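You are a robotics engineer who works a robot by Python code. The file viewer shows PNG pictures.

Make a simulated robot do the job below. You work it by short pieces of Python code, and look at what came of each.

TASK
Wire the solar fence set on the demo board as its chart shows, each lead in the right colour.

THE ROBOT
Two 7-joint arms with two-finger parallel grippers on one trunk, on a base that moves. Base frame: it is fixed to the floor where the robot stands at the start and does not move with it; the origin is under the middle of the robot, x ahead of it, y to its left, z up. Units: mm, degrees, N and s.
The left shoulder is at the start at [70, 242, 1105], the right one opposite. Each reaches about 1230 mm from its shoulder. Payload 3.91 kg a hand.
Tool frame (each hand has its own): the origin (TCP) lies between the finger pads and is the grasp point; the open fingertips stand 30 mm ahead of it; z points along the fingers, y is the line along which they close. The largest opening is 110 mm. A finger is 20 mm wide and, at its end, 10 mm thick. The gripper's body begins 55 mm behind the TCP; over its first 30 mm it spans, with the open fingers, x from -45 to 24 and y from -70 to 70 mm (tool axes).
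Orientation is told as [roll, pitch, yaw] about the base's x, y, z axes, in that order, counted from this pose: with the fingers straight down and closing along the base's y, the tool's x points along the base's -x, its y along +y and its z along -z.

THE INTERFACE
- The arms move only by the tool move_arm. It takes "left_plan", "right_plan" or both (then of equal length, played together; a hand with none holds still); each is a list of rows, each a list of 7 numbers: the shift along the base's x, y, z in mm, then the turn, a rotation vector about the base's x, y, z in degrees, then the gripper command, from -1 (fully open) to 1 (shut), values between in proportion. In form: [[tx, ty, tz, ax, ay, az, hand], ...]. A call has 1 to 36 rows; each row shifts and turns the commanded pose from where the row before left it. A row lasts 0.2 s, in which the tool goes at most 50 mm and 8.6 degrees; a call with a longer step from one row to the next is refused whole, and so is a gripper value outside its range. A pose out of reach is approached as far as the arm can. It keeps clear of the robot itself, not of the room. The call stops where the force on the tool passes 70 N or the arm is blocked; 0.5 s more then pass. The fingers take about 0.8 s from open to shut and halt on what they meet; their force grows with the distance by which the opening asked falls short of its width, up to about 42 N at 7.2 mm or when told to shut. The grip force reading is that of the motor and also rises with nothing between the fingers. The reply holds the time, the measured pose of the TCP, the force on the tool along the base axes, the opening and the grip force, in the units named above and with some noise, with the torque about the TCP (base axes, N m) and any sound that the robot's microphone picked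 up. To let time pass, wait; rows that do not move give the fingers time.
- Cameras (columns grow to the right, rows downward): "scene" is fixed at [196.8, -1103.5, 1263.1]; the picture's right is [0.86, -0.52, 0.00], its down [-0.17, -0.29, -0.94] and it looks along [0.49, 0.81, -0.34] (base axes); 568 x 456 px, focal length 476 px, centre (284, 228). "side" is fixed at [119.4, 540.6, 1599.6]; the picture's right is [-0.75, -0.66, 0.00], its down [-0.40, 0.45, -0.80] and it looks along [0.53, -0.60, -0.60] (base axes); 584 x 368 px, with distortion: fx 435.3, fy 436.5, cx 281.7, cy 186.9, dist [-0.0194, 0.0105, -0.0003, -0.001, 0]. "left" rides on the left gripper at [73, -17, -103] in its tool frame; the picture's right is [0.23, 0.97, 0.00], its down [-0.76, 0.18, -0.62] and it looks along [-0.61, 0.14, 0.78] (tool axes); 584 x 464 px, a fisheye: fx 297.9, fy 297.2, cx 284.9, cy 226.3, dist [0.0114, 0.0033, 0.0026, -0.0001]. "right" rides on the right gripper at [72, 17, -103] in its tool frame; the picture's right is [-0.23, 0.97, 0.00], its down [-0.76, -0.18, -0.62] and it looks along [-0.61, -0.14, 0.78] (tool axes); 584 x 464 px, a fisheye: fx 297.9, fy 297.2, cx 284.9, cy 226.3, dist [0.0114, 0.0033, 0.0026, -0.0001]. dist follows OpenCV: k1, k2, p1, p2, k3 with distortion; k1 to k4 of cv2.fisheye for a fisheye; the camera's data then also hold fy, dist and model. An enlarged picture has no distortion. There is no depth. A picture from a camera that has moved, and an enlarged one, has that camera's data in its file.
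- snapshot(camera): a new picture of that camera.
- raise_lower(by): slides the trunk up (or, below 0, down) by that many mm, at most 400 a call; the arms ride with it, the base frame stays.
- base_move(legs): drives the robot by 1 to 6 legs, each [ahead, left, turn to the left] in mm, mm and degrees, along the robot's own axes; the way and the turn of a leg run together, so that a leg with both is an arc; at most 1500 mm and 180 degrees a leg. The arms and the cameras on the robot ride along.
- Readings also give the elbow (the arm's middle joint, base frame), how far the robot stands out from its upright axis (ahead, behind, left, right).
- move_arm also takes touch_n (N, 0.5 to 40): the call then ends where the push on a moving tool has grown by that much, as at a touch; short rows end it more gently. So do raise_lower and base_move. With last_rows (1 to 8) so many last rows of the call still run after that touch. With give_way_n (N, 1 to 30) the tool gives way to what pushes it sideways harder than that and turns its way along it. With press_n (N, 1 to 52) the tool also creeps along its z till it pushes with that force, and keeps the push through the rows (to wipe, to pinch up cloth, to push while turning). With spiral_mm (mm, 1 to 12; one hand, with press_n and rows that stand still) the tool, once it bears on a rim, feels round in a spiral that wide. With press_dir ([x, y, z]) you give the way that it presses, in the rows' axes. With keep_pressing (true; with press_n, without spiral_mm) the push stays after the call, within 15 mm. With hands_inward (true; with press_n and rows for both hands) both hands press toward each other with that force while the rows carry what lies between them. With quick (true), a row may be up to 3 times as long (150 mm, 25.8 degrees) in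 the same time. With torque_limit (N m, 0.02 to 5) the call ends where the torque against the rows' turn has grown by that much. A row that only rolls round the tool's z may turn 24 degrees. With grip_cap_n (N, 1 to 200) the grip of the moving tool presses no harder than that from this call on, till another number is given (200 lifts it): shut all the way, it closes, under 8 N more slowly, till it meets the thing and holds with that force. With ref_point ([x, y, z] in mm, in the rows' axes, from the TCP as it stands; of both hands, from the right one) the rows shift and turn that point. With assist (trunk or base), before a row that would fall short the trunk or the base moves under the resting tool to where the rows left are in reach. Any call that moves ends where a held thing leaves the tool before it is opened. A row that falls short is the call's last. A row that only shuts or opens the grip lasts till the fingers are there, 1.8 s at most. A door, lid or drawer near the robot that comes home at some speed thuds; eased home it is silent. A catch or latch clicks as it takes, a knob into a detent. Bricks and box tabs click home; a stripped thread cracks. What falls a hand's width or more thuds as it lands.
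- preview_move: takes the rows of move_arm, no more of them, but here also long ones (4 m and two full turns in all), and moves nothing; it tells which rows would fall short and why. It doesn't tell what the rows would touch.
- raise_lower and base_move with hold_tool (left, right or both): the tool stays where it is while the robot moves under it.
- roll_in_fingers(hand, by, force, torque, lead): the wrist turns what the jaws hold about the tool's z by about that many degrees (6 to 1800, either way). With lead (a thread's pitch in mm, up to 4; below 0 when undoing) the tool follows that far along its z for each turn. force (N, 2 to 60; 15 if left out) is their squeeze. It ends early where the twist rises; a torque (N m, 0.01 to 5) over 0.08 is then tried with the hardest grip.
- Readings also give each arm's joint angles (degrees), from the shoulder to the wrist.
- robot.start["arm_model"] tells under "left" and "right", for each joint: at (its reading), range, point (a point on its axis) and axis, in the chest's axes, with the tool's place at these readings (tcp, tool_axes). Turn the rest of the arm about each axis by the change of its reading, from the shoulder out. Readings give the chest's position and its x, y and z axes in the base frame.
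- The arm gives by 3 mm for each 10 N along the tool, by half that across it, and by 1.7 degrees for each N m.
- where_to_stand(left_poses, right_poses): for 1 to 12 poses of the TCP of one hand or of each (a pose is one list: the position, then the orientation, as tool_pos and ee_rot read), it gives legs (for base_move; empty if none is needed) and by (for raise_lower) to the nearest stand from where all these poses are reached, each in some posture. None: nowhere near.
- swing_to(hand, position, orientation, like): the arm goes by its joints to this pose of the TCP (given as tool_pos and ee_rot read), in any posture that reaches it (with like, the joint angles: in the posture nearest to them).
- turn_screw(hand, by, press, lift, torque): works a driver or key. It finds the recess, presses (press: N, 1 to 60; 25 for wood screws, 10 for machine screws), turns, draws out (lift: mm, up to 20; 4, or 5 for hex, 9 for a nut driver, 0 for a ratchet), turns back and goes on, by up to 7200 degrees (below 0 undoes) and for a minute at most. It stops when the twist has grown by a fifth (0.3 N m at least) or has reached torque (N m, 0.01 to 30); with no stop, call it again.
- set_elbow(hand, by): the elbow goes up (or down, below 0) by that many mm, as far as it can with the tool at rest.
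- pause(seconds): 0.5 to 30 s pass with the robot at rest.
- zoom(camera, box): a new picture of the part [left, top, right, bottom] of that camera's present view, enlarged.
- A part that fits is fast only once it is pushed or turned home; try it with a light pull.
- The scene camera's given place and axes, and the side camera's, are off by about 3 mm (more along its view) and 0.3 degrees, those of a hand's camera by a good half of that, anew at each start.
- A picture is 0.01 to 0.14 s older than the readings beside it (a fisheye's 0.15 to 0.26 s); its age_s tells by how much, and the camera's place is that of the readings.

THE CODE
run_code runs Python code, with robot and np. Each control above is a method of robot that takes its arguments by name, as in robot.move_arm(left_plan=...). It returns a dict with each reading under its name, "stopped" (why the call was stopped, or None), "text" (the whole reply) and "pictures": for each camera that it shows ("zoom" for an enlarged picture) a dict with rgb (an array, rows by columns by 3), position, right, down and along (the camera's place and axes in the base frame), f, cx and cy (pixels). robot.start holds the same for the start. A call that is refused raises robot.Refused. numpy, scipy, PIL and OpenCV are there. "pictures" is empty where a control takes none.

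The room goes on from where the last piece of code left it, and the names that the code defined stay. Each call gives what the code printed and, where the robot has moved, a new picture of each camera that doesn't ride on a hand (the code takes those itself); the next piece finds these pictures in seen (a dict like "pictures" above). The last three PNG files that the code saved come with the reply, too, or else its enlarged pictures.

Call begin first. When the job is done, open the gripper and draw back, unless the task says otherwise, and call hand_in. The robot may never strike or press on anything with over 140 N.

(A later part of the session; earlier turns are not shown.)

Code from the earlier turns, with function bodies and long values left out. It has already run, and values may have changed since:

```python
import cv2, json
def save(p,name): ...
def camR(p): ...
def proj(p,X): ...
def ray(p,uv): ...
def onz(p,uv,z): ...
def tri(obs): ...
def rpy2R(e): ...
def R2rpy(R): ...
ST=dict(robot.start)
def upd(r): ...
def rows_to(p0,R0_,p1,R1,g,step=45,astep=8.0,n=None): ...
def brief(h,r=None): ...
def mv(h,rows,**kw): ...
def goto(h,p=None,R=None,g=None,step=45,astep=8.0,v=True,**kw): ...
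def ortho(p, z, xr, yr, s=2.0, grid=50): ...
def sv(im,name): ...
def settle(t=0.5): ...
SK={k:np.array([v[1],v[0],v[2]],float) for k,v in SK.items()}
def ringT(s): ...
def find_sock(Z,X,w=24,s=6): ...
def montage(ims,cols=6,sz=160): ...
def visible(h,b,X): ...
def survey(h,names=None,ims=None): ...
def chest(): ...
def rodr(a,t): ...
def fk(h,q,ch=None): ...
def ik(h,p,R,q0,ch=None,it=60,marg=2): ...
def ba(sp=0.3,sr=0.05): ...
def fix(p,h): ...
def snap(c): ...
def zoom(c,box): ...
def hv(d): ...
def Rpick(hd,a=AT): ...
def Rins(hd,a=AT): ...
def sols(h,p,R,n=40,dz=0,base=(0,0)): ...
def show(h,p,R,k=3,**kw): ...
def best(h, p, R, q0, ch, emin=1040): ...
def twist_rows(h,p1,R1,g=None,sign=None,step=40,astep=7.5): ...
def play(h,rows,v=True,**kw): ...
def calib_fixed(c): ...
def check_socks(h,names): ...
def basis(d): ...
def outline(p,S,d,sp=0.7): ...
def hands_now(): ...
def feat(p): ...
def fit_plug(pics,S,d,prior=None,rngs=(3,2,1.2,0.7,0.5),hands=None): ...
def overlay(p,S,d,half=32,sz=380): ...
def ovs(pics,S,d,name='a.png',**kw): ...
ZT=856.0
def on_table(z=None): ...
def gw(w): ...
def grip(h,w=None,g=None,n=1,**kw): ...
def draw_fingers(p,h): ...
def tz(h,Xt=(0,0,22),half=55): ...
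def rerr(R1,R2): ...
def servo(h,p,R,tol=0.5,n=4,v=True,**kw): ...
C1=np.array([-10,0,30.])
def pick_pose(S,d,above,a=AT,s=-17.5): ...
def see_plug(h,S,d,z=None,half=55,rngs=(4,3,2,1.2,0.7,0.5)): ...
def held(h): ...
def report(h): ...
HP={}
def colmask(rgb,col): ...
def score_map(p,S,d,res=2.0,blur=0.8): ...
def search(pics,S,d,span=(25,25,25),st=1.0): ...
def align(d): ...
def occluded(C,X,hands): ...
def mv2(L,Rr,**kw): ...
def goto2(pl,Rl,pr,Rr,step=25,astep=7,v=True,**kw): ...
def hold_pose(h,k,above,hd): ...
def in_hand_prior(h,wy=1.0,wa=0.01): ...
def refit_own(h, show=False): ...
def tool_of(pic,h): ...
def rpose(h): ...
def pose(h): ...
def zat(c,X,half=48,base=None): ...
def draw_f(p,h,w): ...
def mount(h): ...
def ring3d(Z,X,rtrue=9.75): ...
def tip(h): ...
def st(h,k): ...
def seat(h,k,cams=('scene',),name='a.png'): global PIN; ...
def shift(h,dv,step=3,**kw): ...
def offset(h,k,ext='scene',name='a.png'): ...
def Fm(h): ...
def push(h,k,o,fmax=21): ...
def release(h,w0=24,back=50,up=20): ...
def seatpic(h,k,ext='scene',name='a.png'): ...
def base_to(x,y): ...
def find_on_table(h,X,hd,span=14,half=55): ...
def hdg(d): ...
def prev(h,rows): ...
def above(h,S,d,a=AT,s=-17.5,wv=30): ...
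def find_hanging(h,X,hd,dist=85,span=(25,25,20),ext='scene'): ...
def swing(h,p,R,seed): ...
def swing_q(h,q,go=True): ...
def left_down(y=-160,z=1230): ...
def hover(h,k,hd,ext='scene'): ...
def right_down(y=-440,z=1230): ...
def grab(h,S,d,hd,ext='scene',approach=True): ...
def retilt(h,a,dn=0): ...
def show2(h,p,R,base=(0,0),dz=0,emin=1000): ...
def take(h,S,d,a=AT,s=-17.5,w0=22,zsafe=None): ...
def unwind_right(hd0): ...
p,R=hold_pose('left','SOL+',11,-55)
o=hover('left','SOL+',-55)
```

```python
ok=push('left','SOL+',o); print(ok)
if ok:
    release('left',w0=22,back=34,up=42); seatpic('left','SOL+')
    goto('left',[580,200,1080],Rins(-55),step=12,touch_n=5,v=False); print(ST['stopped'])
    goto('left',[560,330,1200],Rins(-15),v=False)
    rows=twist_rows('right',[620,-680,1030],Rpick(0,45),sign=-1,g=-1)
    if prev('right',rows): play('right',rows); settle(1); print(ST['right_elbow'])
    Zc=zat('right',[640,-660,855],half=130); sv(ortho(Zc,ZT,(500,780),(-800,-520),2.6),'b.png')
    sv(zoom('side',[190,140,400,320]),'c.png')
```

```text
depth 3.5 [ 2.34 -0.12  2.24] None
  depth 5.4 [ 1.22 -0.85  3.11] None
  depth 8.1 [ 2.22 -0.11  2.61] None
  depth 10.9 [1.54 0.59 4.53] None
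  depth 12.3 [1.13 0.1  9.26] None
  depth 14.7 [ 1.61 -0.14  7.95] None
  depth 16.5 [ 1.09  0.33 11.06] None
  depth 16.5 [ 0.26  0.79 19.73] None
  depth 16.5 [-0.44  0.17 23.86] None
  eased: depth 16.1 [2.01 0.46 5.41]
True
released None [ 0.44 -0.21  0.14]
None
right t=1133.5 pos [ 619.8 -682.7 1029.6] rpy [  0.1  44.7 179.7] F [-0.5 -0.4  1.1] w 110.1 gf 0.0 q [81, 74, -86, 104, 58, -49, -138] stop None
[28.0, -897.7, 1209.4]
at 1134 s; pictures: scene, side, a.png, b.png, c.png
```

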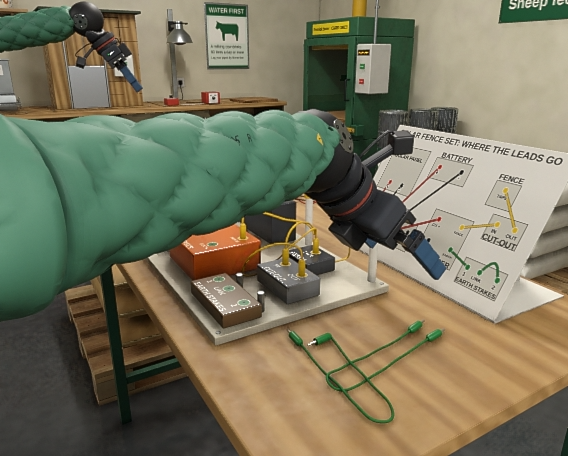

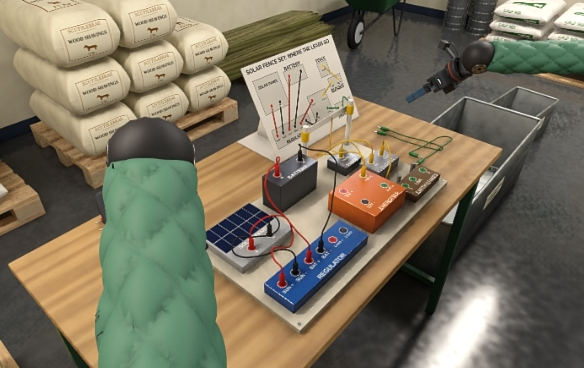

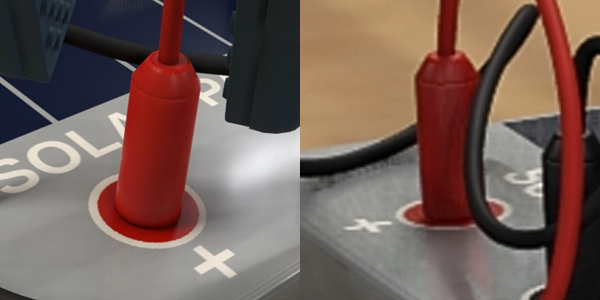

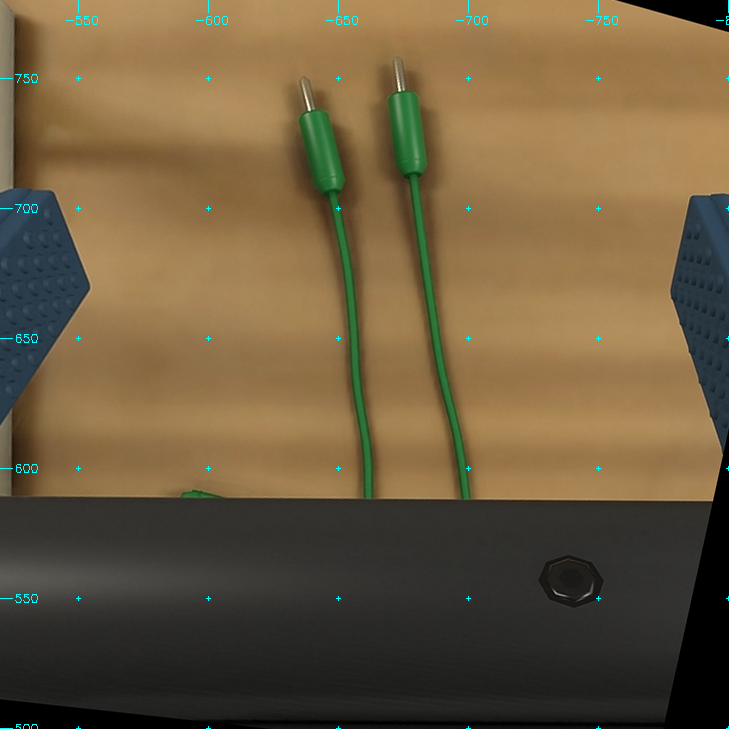

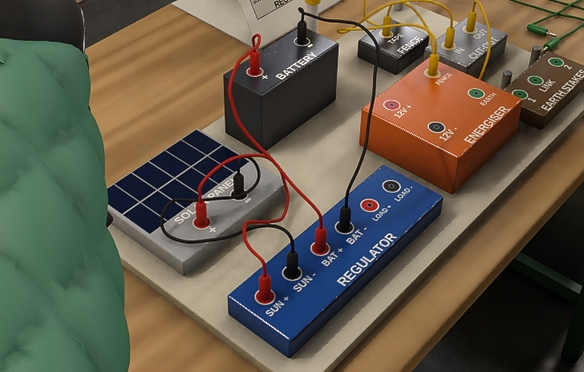

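```python
Zg=zat('scene',[545,-680,855],half=40); sv(Zg,'a.png')
Zh=zoom('scene',[280,300,460,440]); sv(ortho(Zh,854,(480,780),(-810,-520),2.2),'b.png')
```

```text
at 1134 s; pictures: a.png, b.png
```

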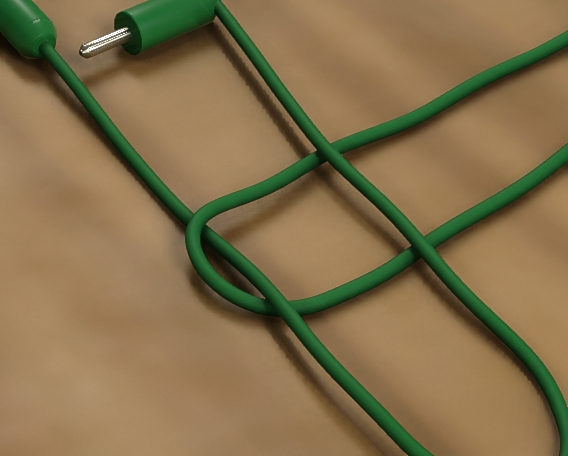

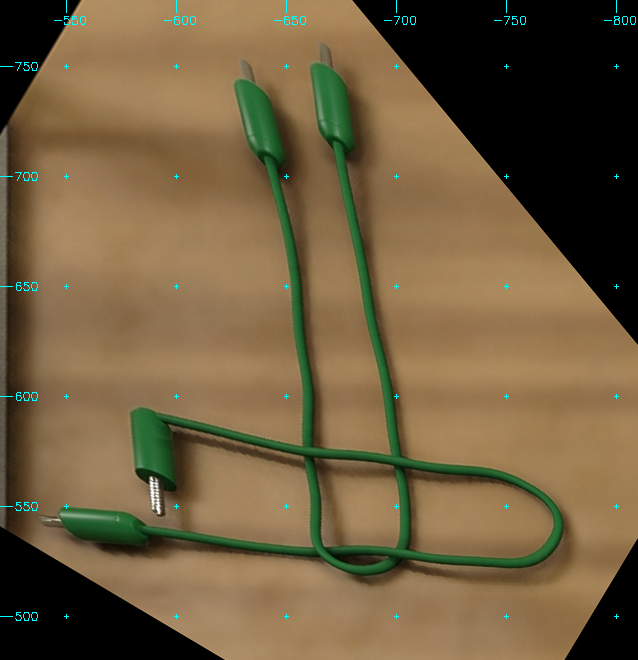

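```python
S=np.array([736,-640,ZT]); d=hv(14)
p,R=pick_pose(S,d,60); rows=rows_to(*pose('right'),p,R,gw(50),20)
if prev('right',rows): play('right',rows); settle(1); print(ST['right_elbow'])
S,d,Zp=find_on_table('right',S,14,span=10)
S,d,Zp=above('right',S,d); ok=take('right',S,d); print(ok)
if ok:
    ims=[]
    for P_ in ([620,-640,1030],[490,-650,1070],[430,-660,1130],[430,-660,1230]):
        goto('right',P_,Rpick(5),step=10,v=False); ims.append(zat('scene',[560,-660,870],half=90)['rgb'])
    sv(np.concatenate([cv2.resize(i,(330,265)) for i in ims],1),'b.png'); brief('right')
```

```text
right t=1136.3 pos [ 699.  -647.1  933.7] rpy [   0.1   57.2 -165.7] F [0.3 0.2 0.1] w 50.4 gf 0.1 q [73, 66, -88, 92, 54, -22, -147] stop None
[86.6, -867.5, 1160.5]
plug [ 734.88 -640.42  856.  ] hd 14.1 score 0.55 [(137, 0.8)]
right t=1139.3 pos [ 698.8 -647.2  893.8] rpy [  -0.1   57.1 -165.8] F [ 0.2  0.3 -0.3] w 30.2 gf 0.1 q [69, 65, -87, 91, 50, -20, -144] stop None
plug [ 735.11 -639.3   856.  ] hd 14.0 [(132, 0.8)]
touch True C1 [ 717.55 -644.38  849.99] [-0.24 -0.21  1.49]
  plug [ 733.92 -638.8   855.99] [(133, 0.79)] by size dz -1.1 err [-0.61  1.35  0.  ] dh -0.0
grip 10.2 42.2 [0.03 0.11 0.13]
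own [ 3.76  0.38 41.38] [0.54 0.   0.84] [(42, 1.0)]
True
right t=1163.0 pos [ 429.3 -658.7 1229.8] rpy [   0.5   57.3 -174.3] F [-0.2  0.  -0.3] w 10.2 gf 41.9 q [77, 94, -65, 129, 65, -51, -140] stop None
at 1163 s; pictures: scene, side, a.png, b.png
```

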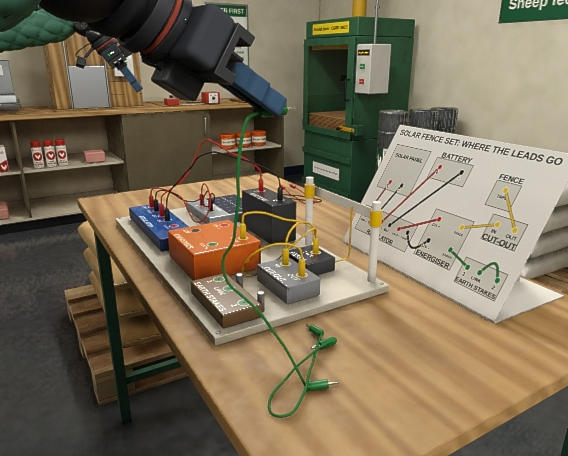

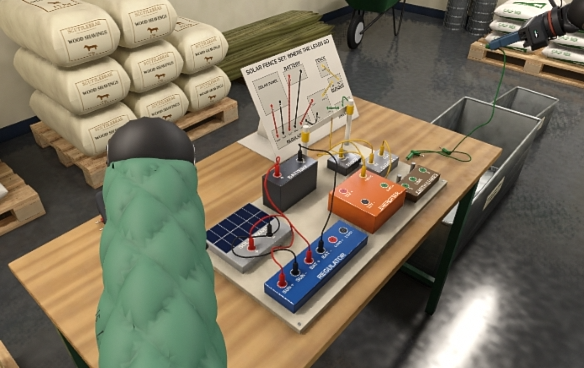

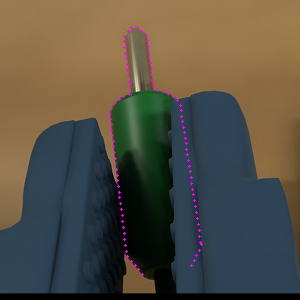

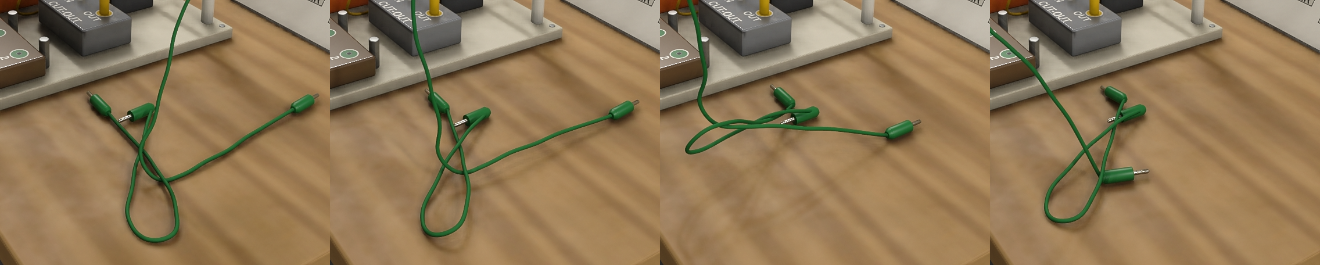

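```python
sv(zat('scene',[520,-650,860],half=55),'a.png'); sv(zat('side',[520,-650,860],half=32),'b.png')
```

```text
at 1163 s; pictures: a.png, b.png
```

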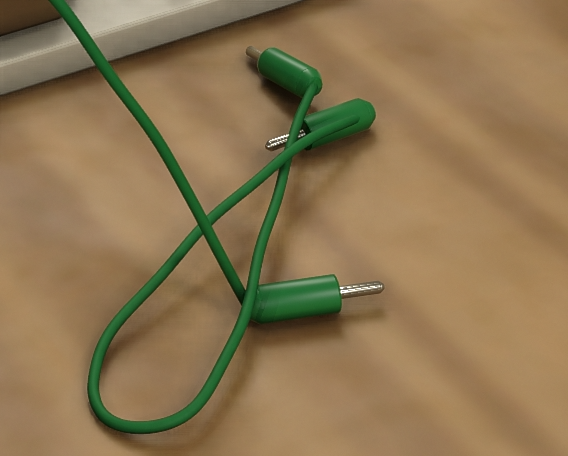

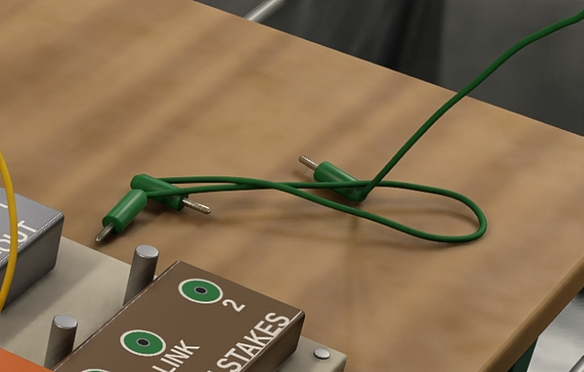

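```python
ims=[]
for P_ in ([430,-660,1275],[440,-660,1320],[480,-660,1380]):
    goto('right',P_,Rpick(5),step=6,v=False); ims.append(zat('scene',[520,-660,880],half=75)['rgb'])
sv(np.concatenate([cv2.resize(i,(400,320)) for i in ims],1),'b.png'); brief('right')
```

```text
right t=1172.1 pos [ 478.4 -658.4 1379.9] rpy [   0.4   56.9 -174.7] F [ 0.6  0.4 -0.1] w 10.2 gf 41.4 q [88, 83, -57, 118, 74, -67, -147] stop None
at 1173 s; pictures: scene, side, b.png
```

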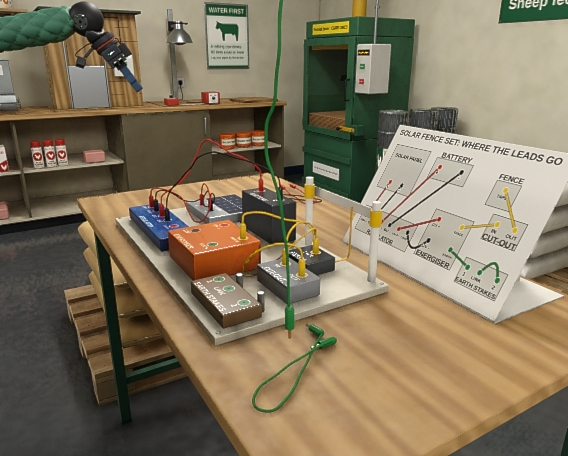

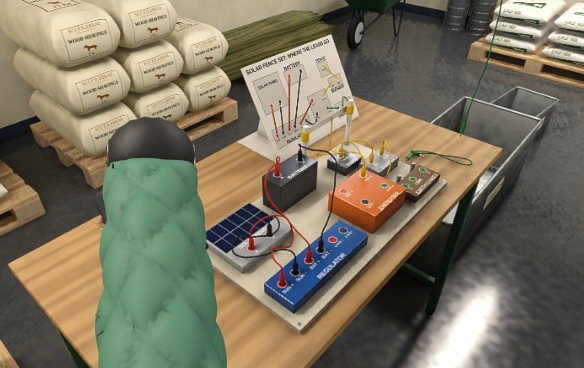

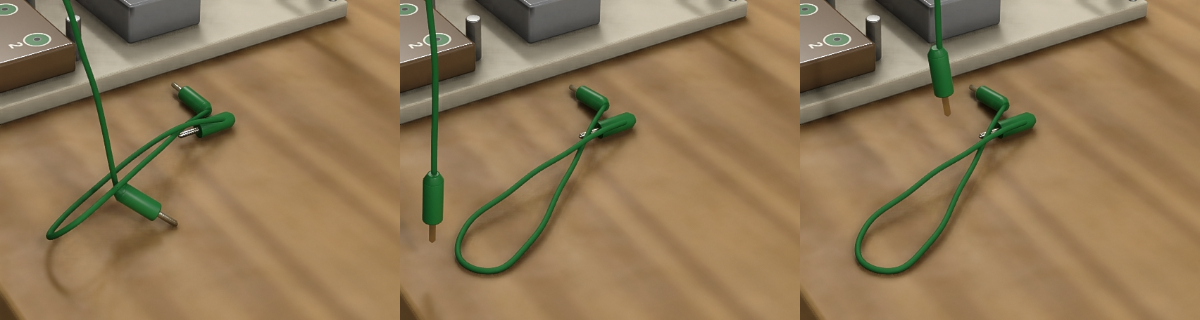

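```python
goto('right',[560,-560,1540],Rpick(10,20),step=15,v=False)
goto('right',[590,-380,1550],Rpick(15,20),step=10); print(ST['right_elbow'])
goto('left',[470,-150,1230],Rins(-20),v=False)
S,d,q=find_hanging('left',np.array([578,-388,1120.]),-20,span=(30,30,25))
```

```text
right t=1183.2 pos [ 588.1 -378.8 1550.3] rpy [  -0.4   70.2 -165.5] F [-1.4  0.3  0. ] w 10.2 gf 41.8 q [101, 50, -58, 107, 61, -73, -138] stop None
[211.9, -780.7, 1324.4]
hanging [ 575.2  -391.87 1114.12] [-0.    0.01 -1.  ] score 0.59 [(137, 0.83), (147, 0.82)]
at 1193 s; pictures: scene, side, b.png
```

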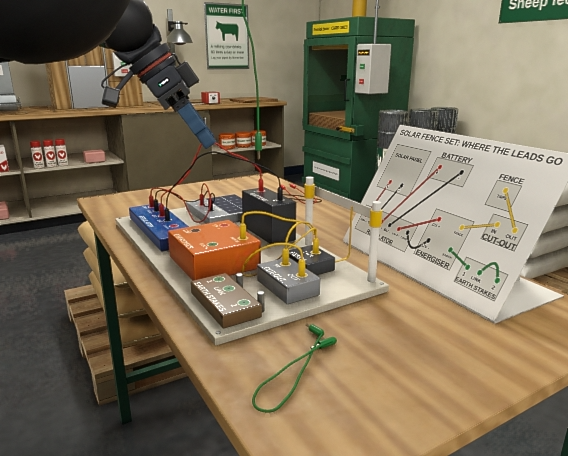

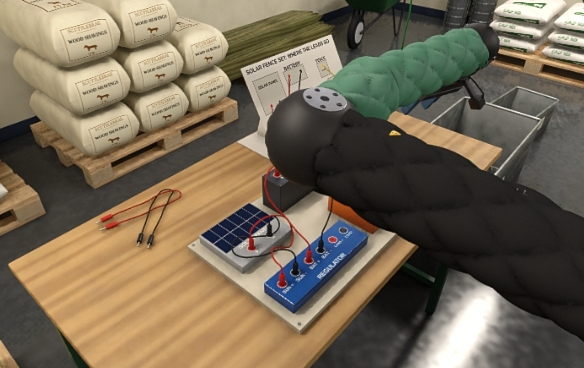

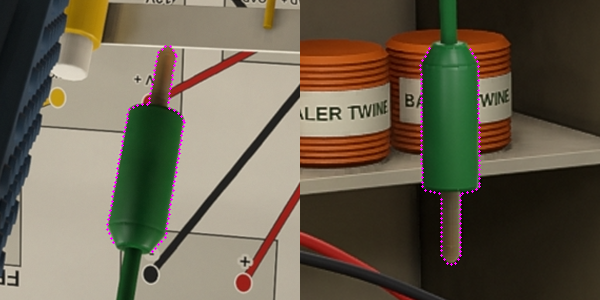

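```python
ok=grab('left',S,d,-20)
if ok:
    right_down(y=-480,z=1240)
    p,R=hold_pose('right','S1',11,8)
    goto2([450,-150,1170],Rins(-20),p+[-20,-20,170],R,step=15,v=False)
    goto2([420,-140,1100],Rins(-20),p+[-5,0,40],R,step=12,touch_n=6); print(ST['left_elbow'],ST['right_elbow'])
    o=hover('right','S1',8)
```

```text
seat [-7.44 -0.11 50.66] [0.54 0.   0.84] own-both [-0.93  0.11  0.25] [(133, 0.73), (131, 0.97)] [(133, 0.99)]
  seat [ 9.62  0.22 38.05] [0.56 0.   0.83] own-both [-1.15  0.2   0.12] [(134, 0.58), (71, 0.97)] [(135, 0.87)]
left held: shoulder [ 9.62  0.   38.05] a 34.2 side 0.0
grip 10.3 41.9
own [10.13  0.11 38.79] [ 0.56 -0.    0.83] [(54, 0.93)]
right t=1212.2 pos [ 587.6 -476.9 1239.2] rpy [ -0.1 -32.8  20.3] F [-0.2  0.4  0.1] w 10.2 gf 42.0 q [77, 57, -54, 109, 76, -86, 26] stop None
[333.7, 306.7, 1358.4] [156.2, -830.4, 1188.5]
left t=1223.4 pos [ 420.  -138.7 1099.3] rpy [ -0.4 -33.  -19.8] F [ 0.4 -0.1 -0.9] w 10.3 gf 41.6 q [98, 38, -95, 131, 62, -77, 78] stop None
right t=1223.4 pos [ 470.8 -389.   992.1] rpy [ -0.5 -33.    8.2] F [ 0.2 -0.2 -0.1] w 10.2 gf 42.1 q [61, 59, -66, 129, 49, -80, 58] stop None
apart 276.0
[296.0, 398.4, 1294.8] [119.3, -834.2, 1097.0]
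  own [-0.81 -0.11 11.02] ring 9.75 q 1.00 [(40, 0.85)] X3-SK [-0.08 -0.35 -0.21]
  scene [-0.28 -0.45 10.82] [-0. -0. -1.] [(45, 1.0)]
  both [-0.3  -0.12 10.71]
at 1226 s; pictures: scene, side, b.png, a.png
```

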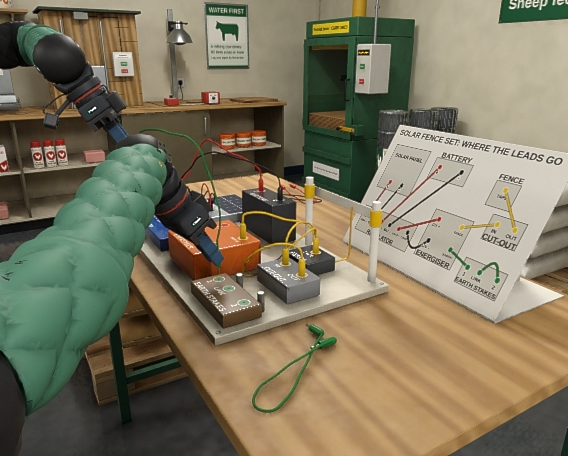

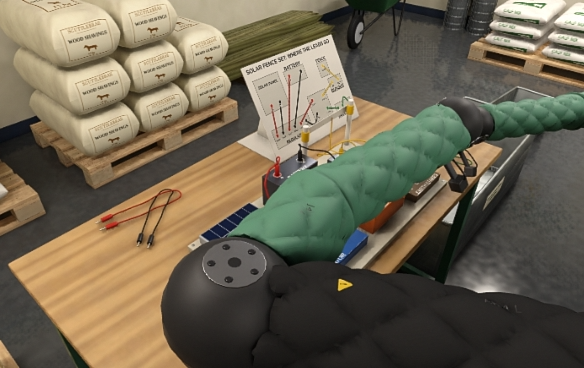

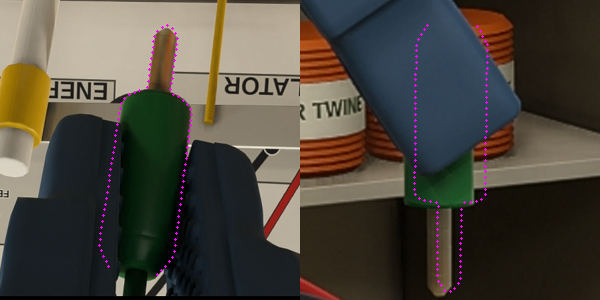

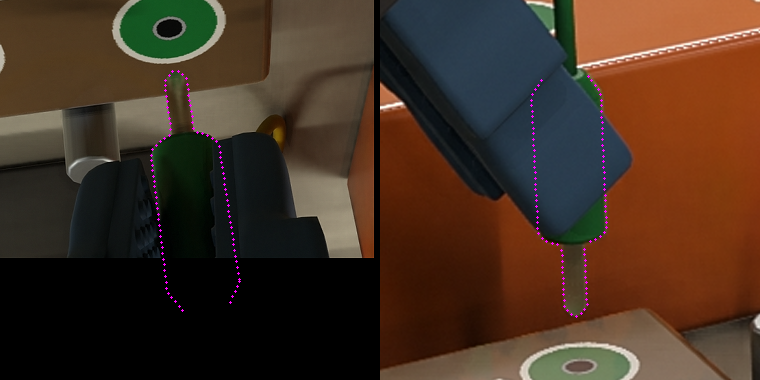

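```python
ok=push('right','S1',o); print(ok)
if ok:
    release('right',w0=22); seatpic('right','S1',name='b.png')
    goto('right',[400,-470,1050],Rins(8),step=15,v=False,touch_n=5); print(ST['stopped'])
    goto('right',[380,-740,1200],Rins(15),v=False)
    retilt('left',33.2)
    p,R=hold_pose('left','EE',11,-15)
    goto('left',p+[-50,30,80],R,step=15,v=False); goto('left',p+[-5,0,35],R,step=10,touch_n=5,v=False); print(ST['stopped'])
    o=hover('left','EE',-15); sv(zoom('scene',[140,170,330,330]),'c.png')
```

```text
depth 3.6 [2.89 1.04 1.95] None
  depth 5.8 [0.44 0.78 3.45] None
  depth 8.8 [1.88 1.11 3.74] None
  depth 10.7 [1.69 0.36 7.25] None
  depth 11.5 [-0.38  0.91 10.86] None
  depth 15.7 [-1.69 -0.37 10.37] None
  depth 16.2 [-0.42  0.62 16.99] None
  depth 15.9 [ 1.29 -0.09 21.74] None
  eased: depth 15.6 [1.82 0.94 2.15]
True
released None [-0.2  -0.1   0.05]
None
left held: shoulder [10.36  0.11 38.64] a 33.2 side 0.0
None
  own [-1.81  0.41  9.97] ring 9.85 q 1.00 [(54, 1.0)] X3-SK [ 1.13 -0.78  0.9 ]
  scene [-1.63  0.33  9.96] [-0.  0. -1.] [(66, 0.95)]
  both [-1.67  0.39  9.9 ]
  own [-0.56  0.87 10.06] ring 9.82 q 1.00 [(53, 0.98)] X3-SK [ 0.92 -0.54  0.56]
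  scene [-0.44  0.86 10.14] [-0.  0. -1.] [(64, 0.95)]
  both [-0.51  0.86 10.06]
  own [-0.31  0.31  9.35] ring 9.88 q 1.00 [(53, 1.0)] X3-SK [ 0.77 -0.01  1.28]
  scene [-0.24  0.33  9.44] [ 0.  0. -1.] [(66, 0.94)]
  both [-0.3   0.32  9.37]
at 1264 s; pictures: scene, side, b.png, a.png, c.png
```

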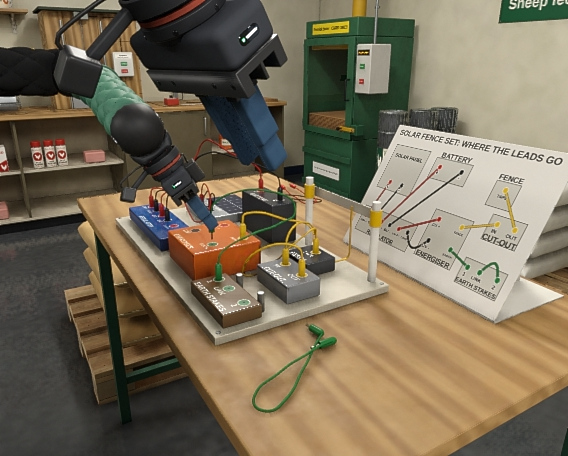

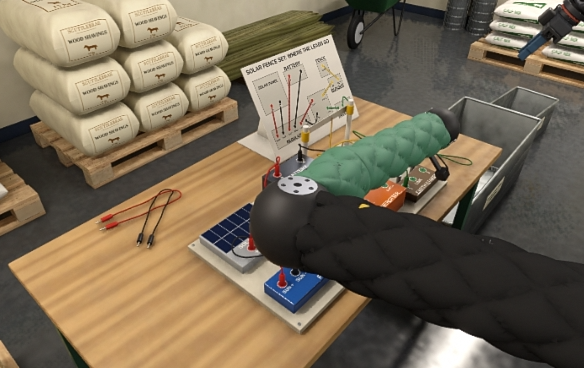

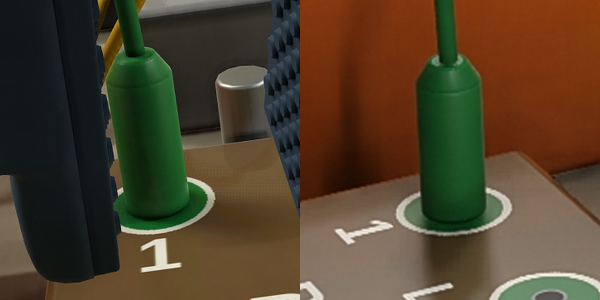

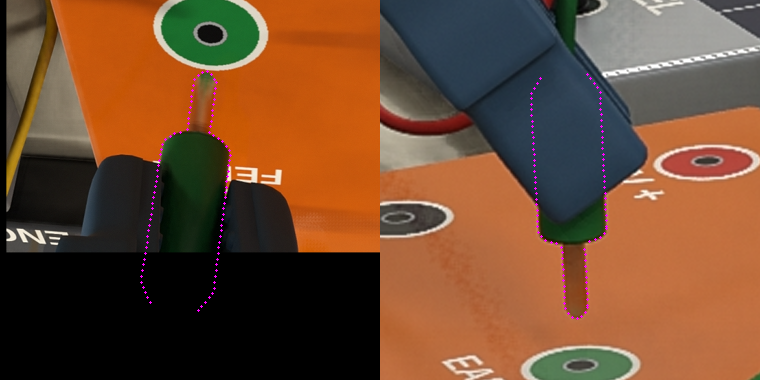

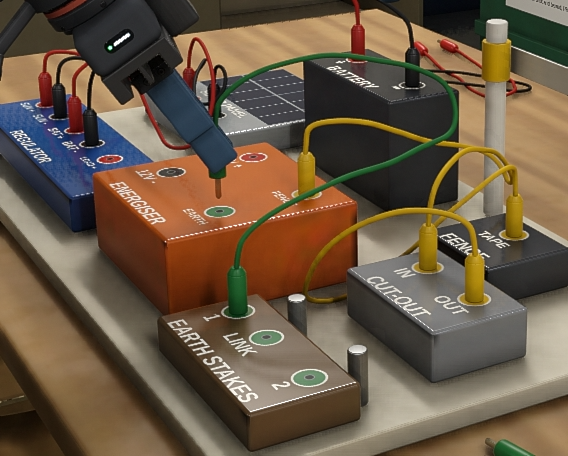

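```python
ok=push('left','EE',o); print(ok)
if ok:
    release('left'); seatpic('left','EE')
    goto('left',[410,-250,1130],Rins(-15),step=15,v=False,touch_n=5); print(ST['stopped'])
    goto('left',[420,100,1220],Rins(-20),v=False)
    upd(robot.set_elbow(hand='right',by=100))
    rows=rows_to(*pose('right'),[540,-640,1020],rpy2R([0,15,0]),-1,25)
    if prev('right',rows): play('right',rows); settle(1); print(ST['right_elbow'])
    ZG=zat('right',[560,-600,855],half=80); sv(ortho(ZG,ZT,(500,640),(-670,-520),5,grid=20),'b.png')
```

```text
depth 4.9 [1.93 0.09 1.5 ] None
  depth 6.3 [ 2.4  -0.31  2.46] None
  depth 9.7 [1.67 0.79 3.35] None
  depth 11.6 [-0.21  1.6   6.16] None
  depth 11.9 [0.63 2.19 9.89] None
  depth 16.7 [0.27 2.87 8.36] None
  depth 16.6 [ 0.13  2.83 13.61] None
  depth 16.8 [ 3.05  2.25 20.77] None
  depth 16.5 [ 3.36  2.19 25.48] None
  eased: depth 16.2 [0.   2.82 3.18]
True
released None [-0.23 -0.37 -0.2 ]
None
right t=1300.4 pos [ 538.8 -640.5 1018.5] rpy [ 0.2 14.7  0.4] F [-0.2  0.6  0. ] w 109.8 gf 0.0 q [-50, 133, 25, 93, 125, -72, 19] stop None
[161.3, -770.2, 1453.9]
at 1301 s; pictures: scene, side, a.png, b.png
```

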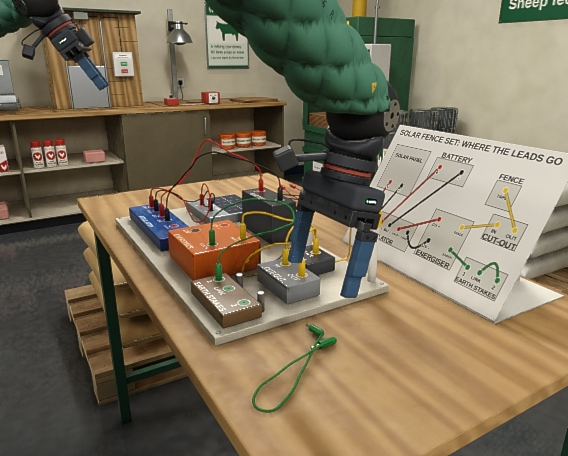

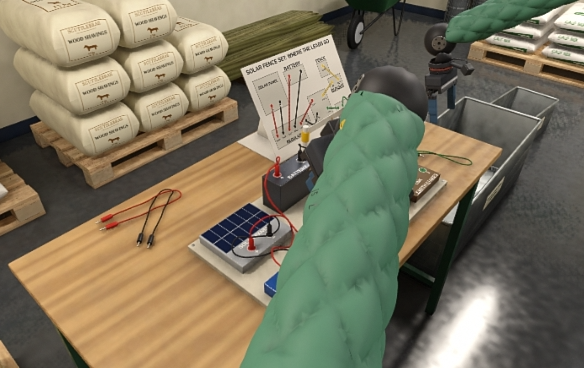

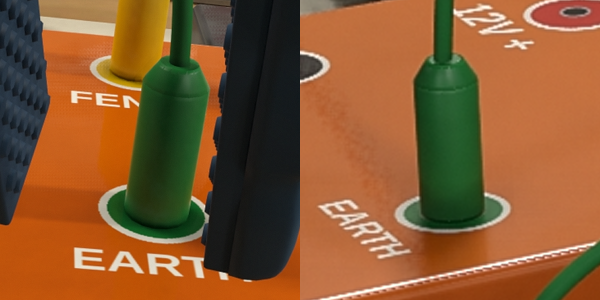

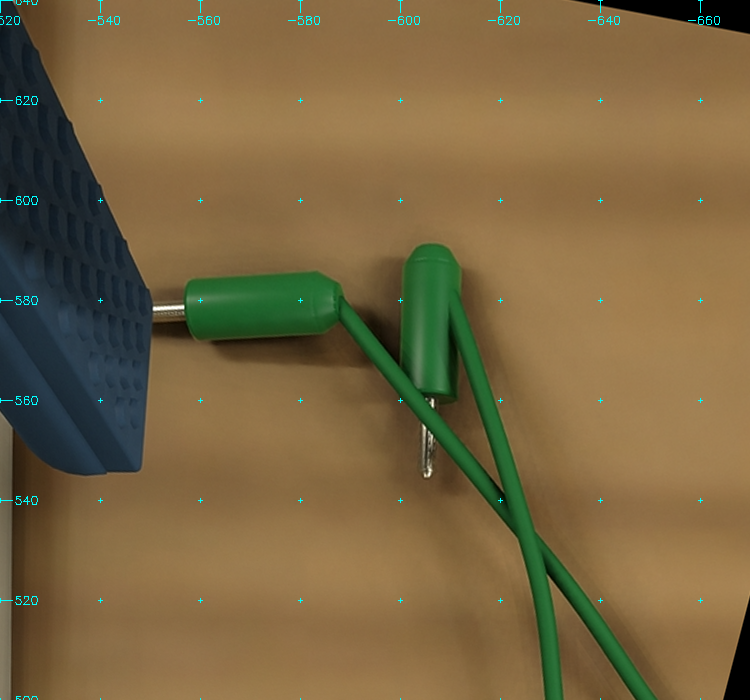

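```python
Zb=zat('scene',[578,-565,856],half=40)
S,d,q=fit_plug([ZG,Zb],[578.5,-557.5,856],hv(93.5)); print(S,d,q); ovs([ZG,Zb],S,d,sz=300)
p,R=pick_pose(S,d,0,38)
for b in ((0,0),(0,-150),(60,-250)): show2('right',p,R,b)
```

```text
[ 578.14 -558.63  855.83] [-0.02  0.99 -0.14] [(113, 0.97), (110, 0.64)]
(0, 0) 0
   m7 [94, -6, 124, 79, -85, -108, 18] [ 391. -358. 1251.]
   m9 [95, -6, 125, 79, -86, -106, 18] [ 391. -364. 1258.]
   m14 [99, -2, 133, 79, -93, -100, 18] [ 389. -394. 1296.]
   m10 [101, 0, 137, 79, -97, -97, 18] [ 385. -414. 1316.]
   m5 [104, 3, 142, 79, -102, -93, 19] [ 380. -439. 1336.]
   m2 [105, 5, 145, 79, -104, -90, 19] [ 376. -454. 1347.]
(0, -150) 0
   m39 [60, 56, -73, 88, 125, -61, 102] [ 141. -966. 1080.]
   m35 [65, 57, -80, 88, 129, -59, 100] [ 148. -969. 1103.]
   m2 [94, -21, 124, 88, -76, -107, 21] [ 367. -373. 1253.]
   m2 [94, -21, 124, 88, -76, -107, 21] [ 367. -373. 1254.]
   m2 [106, -10, 145, 88, -93, -89, 20] [ 374. -467. 1356.]
   m2 [106, -10, 145, 88, -93, -89, 20] [ 374. -469. 1357.]
(60, -250) 0
   m43 [51, 53, -63, 101, 112, -57, 116] [  188. -1052.  1028.]
   m37 [71, 56, -92, 101, 127, -46, 108] [  223. -1065.  1129.]
   m34 [74, 56, -96, 101, 130, -44, 106] [  228. -1065.  1143.]
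at 1301 s; pictures: a.png
```

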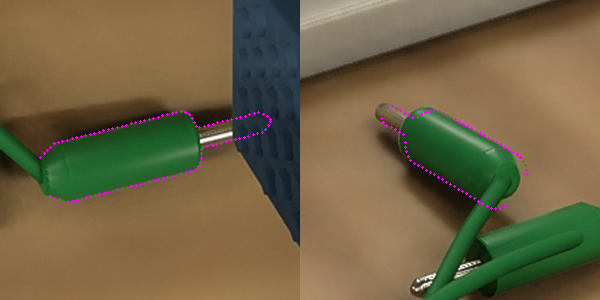

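```python
goto('right',[500,-640,1130],Rins(30,45),g=gw(50),v=False); brief('right')
base_to(-220,-300)
upd(robot.set_elbow(hand='right',by=float(1150-ST['right_elbow'][2]))); brief('right'); print(ST['right_elbow'])
goto('right',[520,-700,1100],Rins(55,45),v=False)
rows=twist_rows('right',[570,-640,1050],Rpick(92,45),sign=1); print(len(rows))
if prev('right',rows):
    play('right',rows); print(ST['right_elbow'])
    p,R=pick_pose(S,d,25,41); rows=rows_to(*pose('right'),p,R,gw(36),15)
    if prev('right',rows+rows_to(p,R,p-[0,0,25],R,gw(50),20)):
        play('right',rows,touch_n=6); settle(1); print(ST['right_elbow'])
        Zp=zat('right',S-8*d,half=65); S1,d1,q=fit_plug([Zp,ZG],S,d); print(S1,d1,q); ovs([Zp],S1,d1,'b.png')
```

```text
right t=1304.4 pos [ 499.3 -639.1 1129.2] rpy [  0.4 -45.   29.3] F [0.4 0.  0.2] w 50.2 gf 0.0 q [-28, 100, 26, 116, 97, -39, 0] stop None
base [-222.7, -305.3, 0.0] None
right t=1309.3 pos [ 500.3 -795.1 1127.6] rpy [  0.5 -44.9  29.5] F [ 0.3  0.4 -0.4] w 50.2 gf 0.0 q [-62, 95, 64, 116, 93, -46, 1] stop None
[-73.9, -1084.1, 1255.8]
21
right t=1315.2 pos [ 571.8 -638.  1049.1] rpy [ -0.1  44.8 -87.7] F [-0.6 -0.7  0.4] w 50.2 gf 0.0 q [-57, 127, 37, 96, 160, -53, 88] stop None
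[155.3, -964.0, 1401.1]
PREVIEW right hand would fall short: row 7, 8, 9, 10, 11, 12, 13 (row 7: joint 1, 5 at its end (1 is at the shoulder); short by 12.0 mm and 1.0 degrees; another posture of the arm reaches the last pose; with assist the robot looks for a place from which the rows are in reach)
at 1315 s; pictures: scene, side
```

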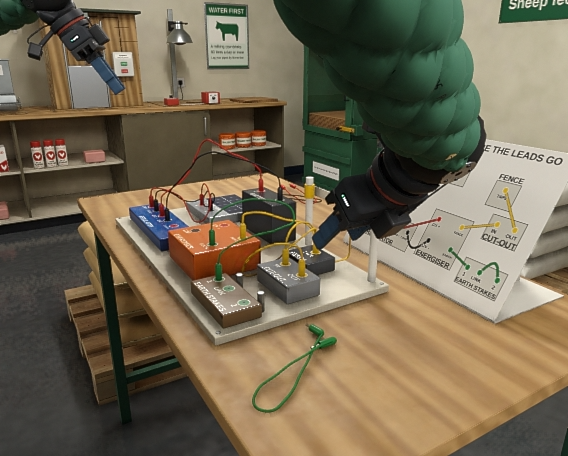

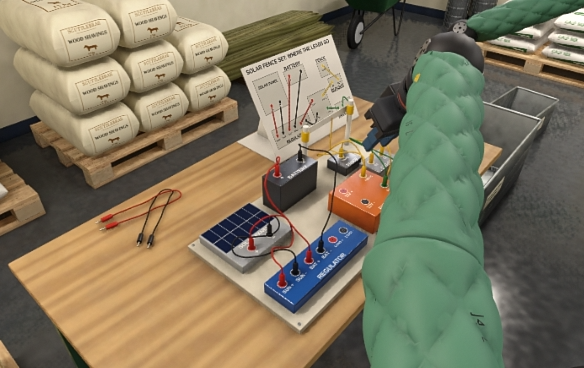

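```python
goto('right',[520,-700,1200],Rpick(85,45),step=25)
for seed in ([85,65,-90,100,125,-62,115],):
    try: swing('right',[520,-700,1200],Rpick(85,45),seed)
    except robot.Refused as ex: print('refused',ex)
```

```text
right t=1317.2 pos [ 516.2 -698.2 1197.3] rpy [ -0.1  45.1 -95. ] F [-0.3  0.3  0.6] w 50.2 gf 0.1 q [-39, 117, 35, 102, 153, -60, 105] stop None
like [ 95.  71. -85. 100. 131. -73. 122.] 0.0 [   60.92 -1044.29  1255.52]
right t=1326.8 pos [ 519.3 -700.9 1199.3] rpy [ -0.3  45.2 -95. ] F [ 0.2  0.5 -1.4] w 50.2 gf 0.1 q [89, 71, -78, 101, 129, -74, 123] stop None
[56.4, -1046.1, 1247.3]
at 1327 s; pictures: scene, side
```

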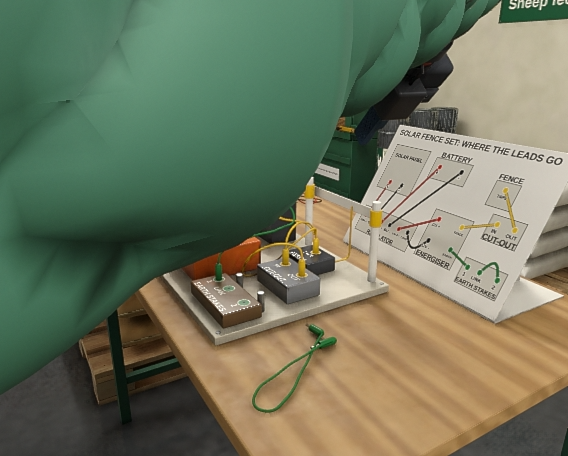

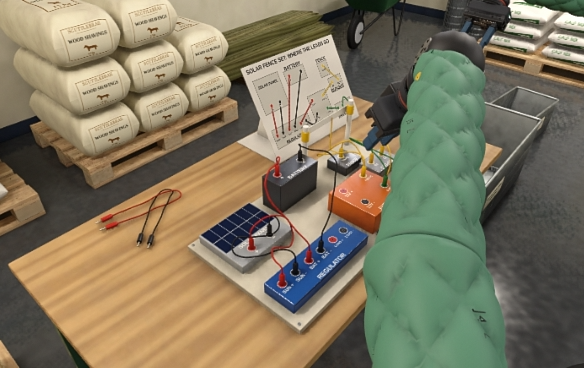

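```python
p,R=pick_pose(S,d,25,41); rows=rows_to(*pose('right'),p+[0,-20,100],R,gw(36),25)
if prev('right',rows+rows_to(p+[0,-20,100],R,p-[0,0,25],R,gw(50),20)):
    play('right',rows); print(ST['right_elbow']); goto('right',p,R,step=15,touch_n=6); settle(1); print(ST['right_elbow'])
    Zp=zat('right',S-8*d,half=65); S1,d1,q=fit_plug([Zp,ZG],S,d); print(S1,d1,q); ovs([Zp],S1,d1,'b.png')
```

```text
right t=1329.8 pos [ 579.2 -611.5 1000.6] rpy [  0.3  48.7 -89. ] F [ 0.3 -0.4 -0.1] w 36.6 gf 0.0 q [76, 61, -82, 95, 128, -63, 110] stop None
[134.9, -1001.4, 1168.1]
right t=1334.4 pos [ 575.3 -593.5  902.8] rpy [ -0.3  49.2 -88.9] F [-0.9  0.4  0.5] w 36.6 gf 0.1 q [70, 58, -84, 92, 127, -58, 105] stop None
[147.2, -987.9, 1133.1]
[ 580.11 -557.18  849.31] [-0.01  0.99 -0.17] [(132, 0.68), (105, 0.63)]
at 1335 s; pictures: scene, side, b.png
```

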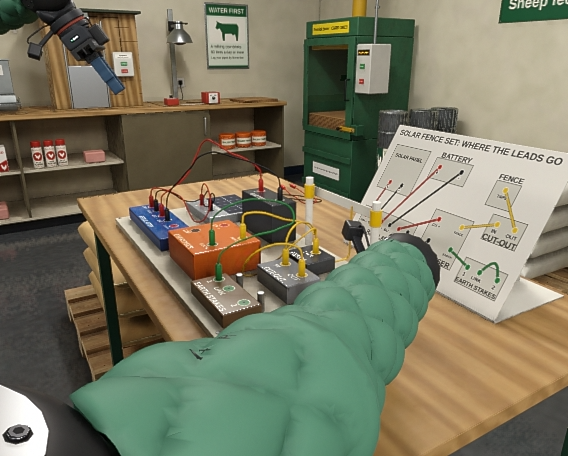

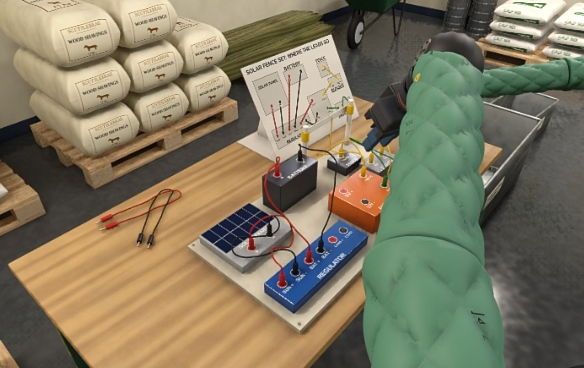

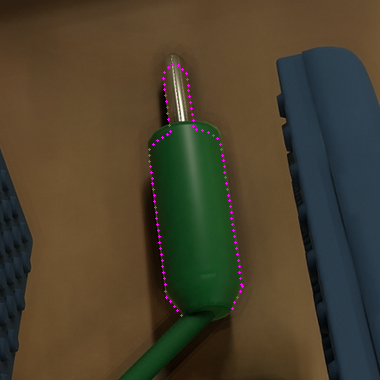

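```python
h='right'
tp=lambda z:(lambda S,d:[(S[2]-z)/0.02,(d[2]+0.13)/0.01])
S1,d1,q=fit_plug([Zp],S,d,tp(856),rngs=(4,3,2,1.2,0.7,0.5)); print(S1,d1,q)
grip(h,22); dh=d1*[1,1,0]; dh/=np.linalg.norm(dh)
p,R=pick_pose(S1,dh,5,41,-17); goto(h,p,R,step=5,touch_n=4)
r=shift(h,[0,0,-10],step=1,touch_n=2.5); print(r['stopped']); settle(); P,Q=pose(h); c=P+Q@C1; print(c,Fm(h))
Zp=zat(h,S1-8*d1,half=65); S2,d2,q=fit_plug([Zp],S1,d1,tp(c[2]+6)); print(S2,d2,q,'err',S2-17*dh-c); ovs([Zp],S2,d2,'b.png')
```

```text
[ 580.83 -558.12  856.  ] [-0.01  0.99 -0.14] [(132, 0.87)]
right t=1337.8 pos [ 577.8 -588.5  880.9] rpy [ -0.1  48.8 -89.3] F [ 1.5  0.8 -0.5] w 22.1 gf 0.1 q [68, 57, -84, 92, 126, -56, 104] stop None
stopped in row 5 (right hand): the force on the tool changed by as much as was asked; the commanded pose now lies on the row's line, as far along as the tool got
[ 578.34 -573.36  849.79] [-0.25  0.32 -0.02]
[ 579.68 -558.18  855.78] [-0.01  0.99 -0.13] [(119, 0.85)] err [ 1.52 -1.82  6.  ]
at 1340 s; pictures: scene, side, b.png
```

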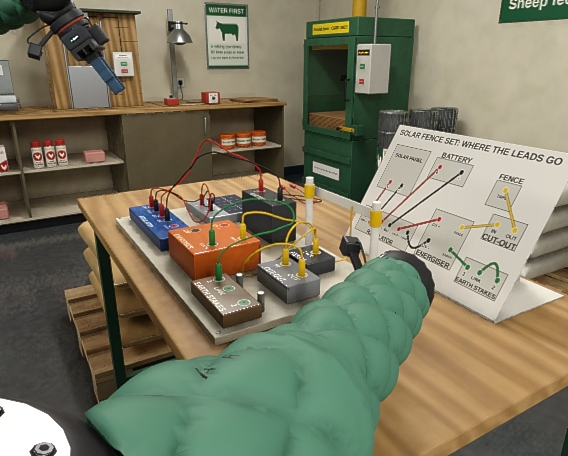

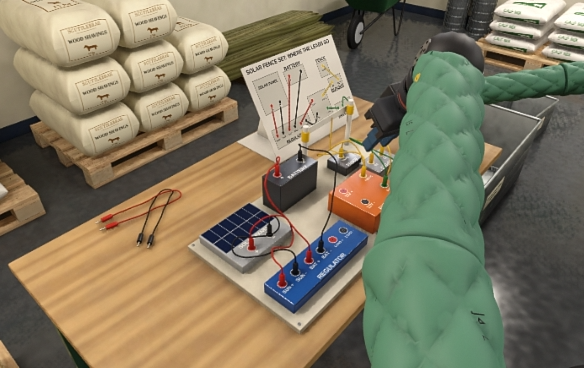

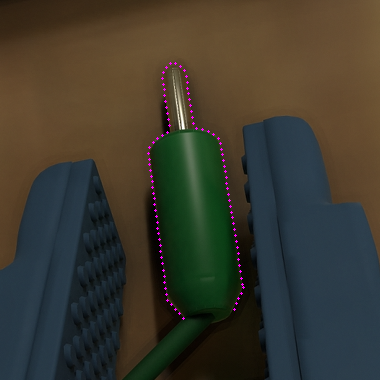

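```python
shift(h,[0,0,2]); shift(h,[1.4,-2.2,0]); shift(h,[0,0,-0.8]); settle(); Zp=zat(h,S2-8*d2,half=65); P,Q=pose(h)
S3,d3,q=fit_plug([Zp],S2,d2,tp(S2[2])); St=(S3-P)@Q; dt=d3@Q; St[1]=0; dt[1]=0; HP[h]=(St,dt/np.linalg.norm(dt)); report(h)
grip(h,g=1,n=2); settle(); print(ST['right_grip_width'],ST['right_grasp_force'])
shift(h,[0,-10,50],step=8); settle(); Za,S4,d4=refit_own(h); ovs([Za],S4,d4,'b.png',half=26,sz=300)
goto('right',[540,-660,1100],Rpick(85,42),step=15,v=False)
base_to(-220,-150)
goto('right',[510,-640,1150],Rpick(74,42),step=15)
upd(robot.set_elbow(hand='right',by=float(1280-ST['right_elbow'][2]))); brief('right')
```

```text
right held: shoulder [ 3.54  0.   42.63] a 33.6 side 0.0
10.5 41.8
own [ 3.96 -0.5  43.25] [ 0.55 -0.    0.83] [(41, 0.9)]
base [-212.9, -155.2, 0.1] None
right t=1355.2 pos [ 509.2 -638.6 1148.9] rpy [  -0.1   47.8 -106. ] F [-0.8 -0.1 -0.4] w 10.5 gf 42.5 q [80, 79, -74, 101, 129, -68, 121] stop None
right t=1357.5 pos [ 508.8 -637.4 1149.2] rpy [   0.    47.8 -106. ] F [ 0.1 -0.2 -0.5] w 10.5 gf 41.8 q [110, 79, -108, 101, 135, -64, 117] stop None
at 1358 s; pictures: scene, side, b.png
```

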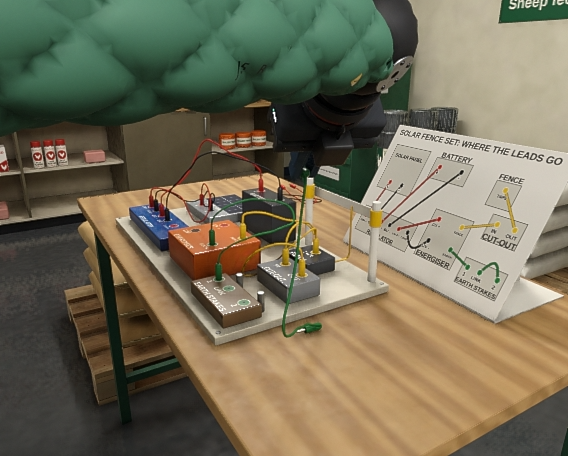

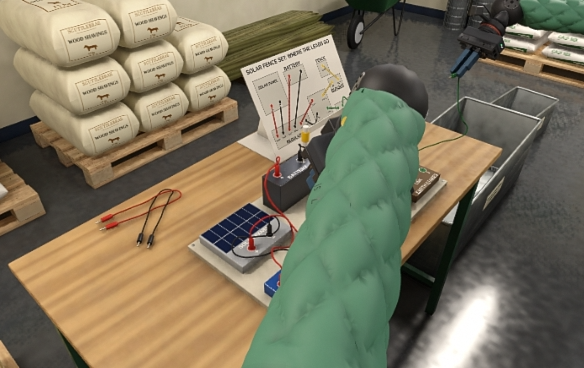

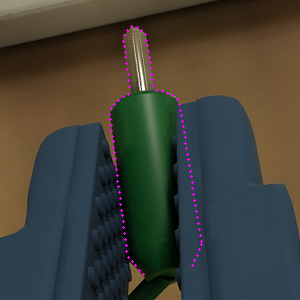

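```python
rows=rows_to(*pose('right'),[540,-650,1345],Rpick(62,80),1,12); ok=prev('right',rows)
if ok:
    play('right',rows); rows=twist_rows('right',[540,-650,1345],Rpick(10,80),sign=-1,astep=8.3); ok=prev('right',rows)
if ok:
    play('right',rows); goto('right',[560,-600,1540],Rpick(10,20),step=15,v=False)
    goto('right',[590,-380,1560],Rpick(15,20),step=10); print(ST['right_elbow'])
    goto('left',[470,-150,1230],Rins(-20),v=False)
    S,d,q=find_hanging('left',np.array([578,-388,1130.]),-20,span=(35,35,25))
```

```text
right t=1362.2 pos [ 537.7 -649.1 1342.1] rpy [   0.     9.9 -118.2] F [-0.5 -0.1 -0.8] w 10.5 gf 41.9 q [130, 64, -111, 92, 113, -96, 146] stop None
right t=1372.0 pos [ 538.7 -648.5 1343.1] rpy [   0.4    9.6 -169.6] F [-0.2  0.2 -0.9] w 10.2 gf 42.0 q [119, 65, -95, 95, 100, -100, -159] stop None
right t=1381.7 pos [ 591.  -376.9 1559.8] rpy [   0.3   70.2 -164.7] F [ 0.2 -0.1  0.2] w 10.5 gf 41.6 q [120, 53, -84, 107, 68, -61, -131] stop None
[156.3, -803.0, 1419.5]
hanging [ 600.88 -381.41 1123.85] [ 0.01  0.01 -1.  ] score 0.49 [(136, 0.68), (148, 0.98)]
at 1391 s; pictures: scene, side, b.png
```

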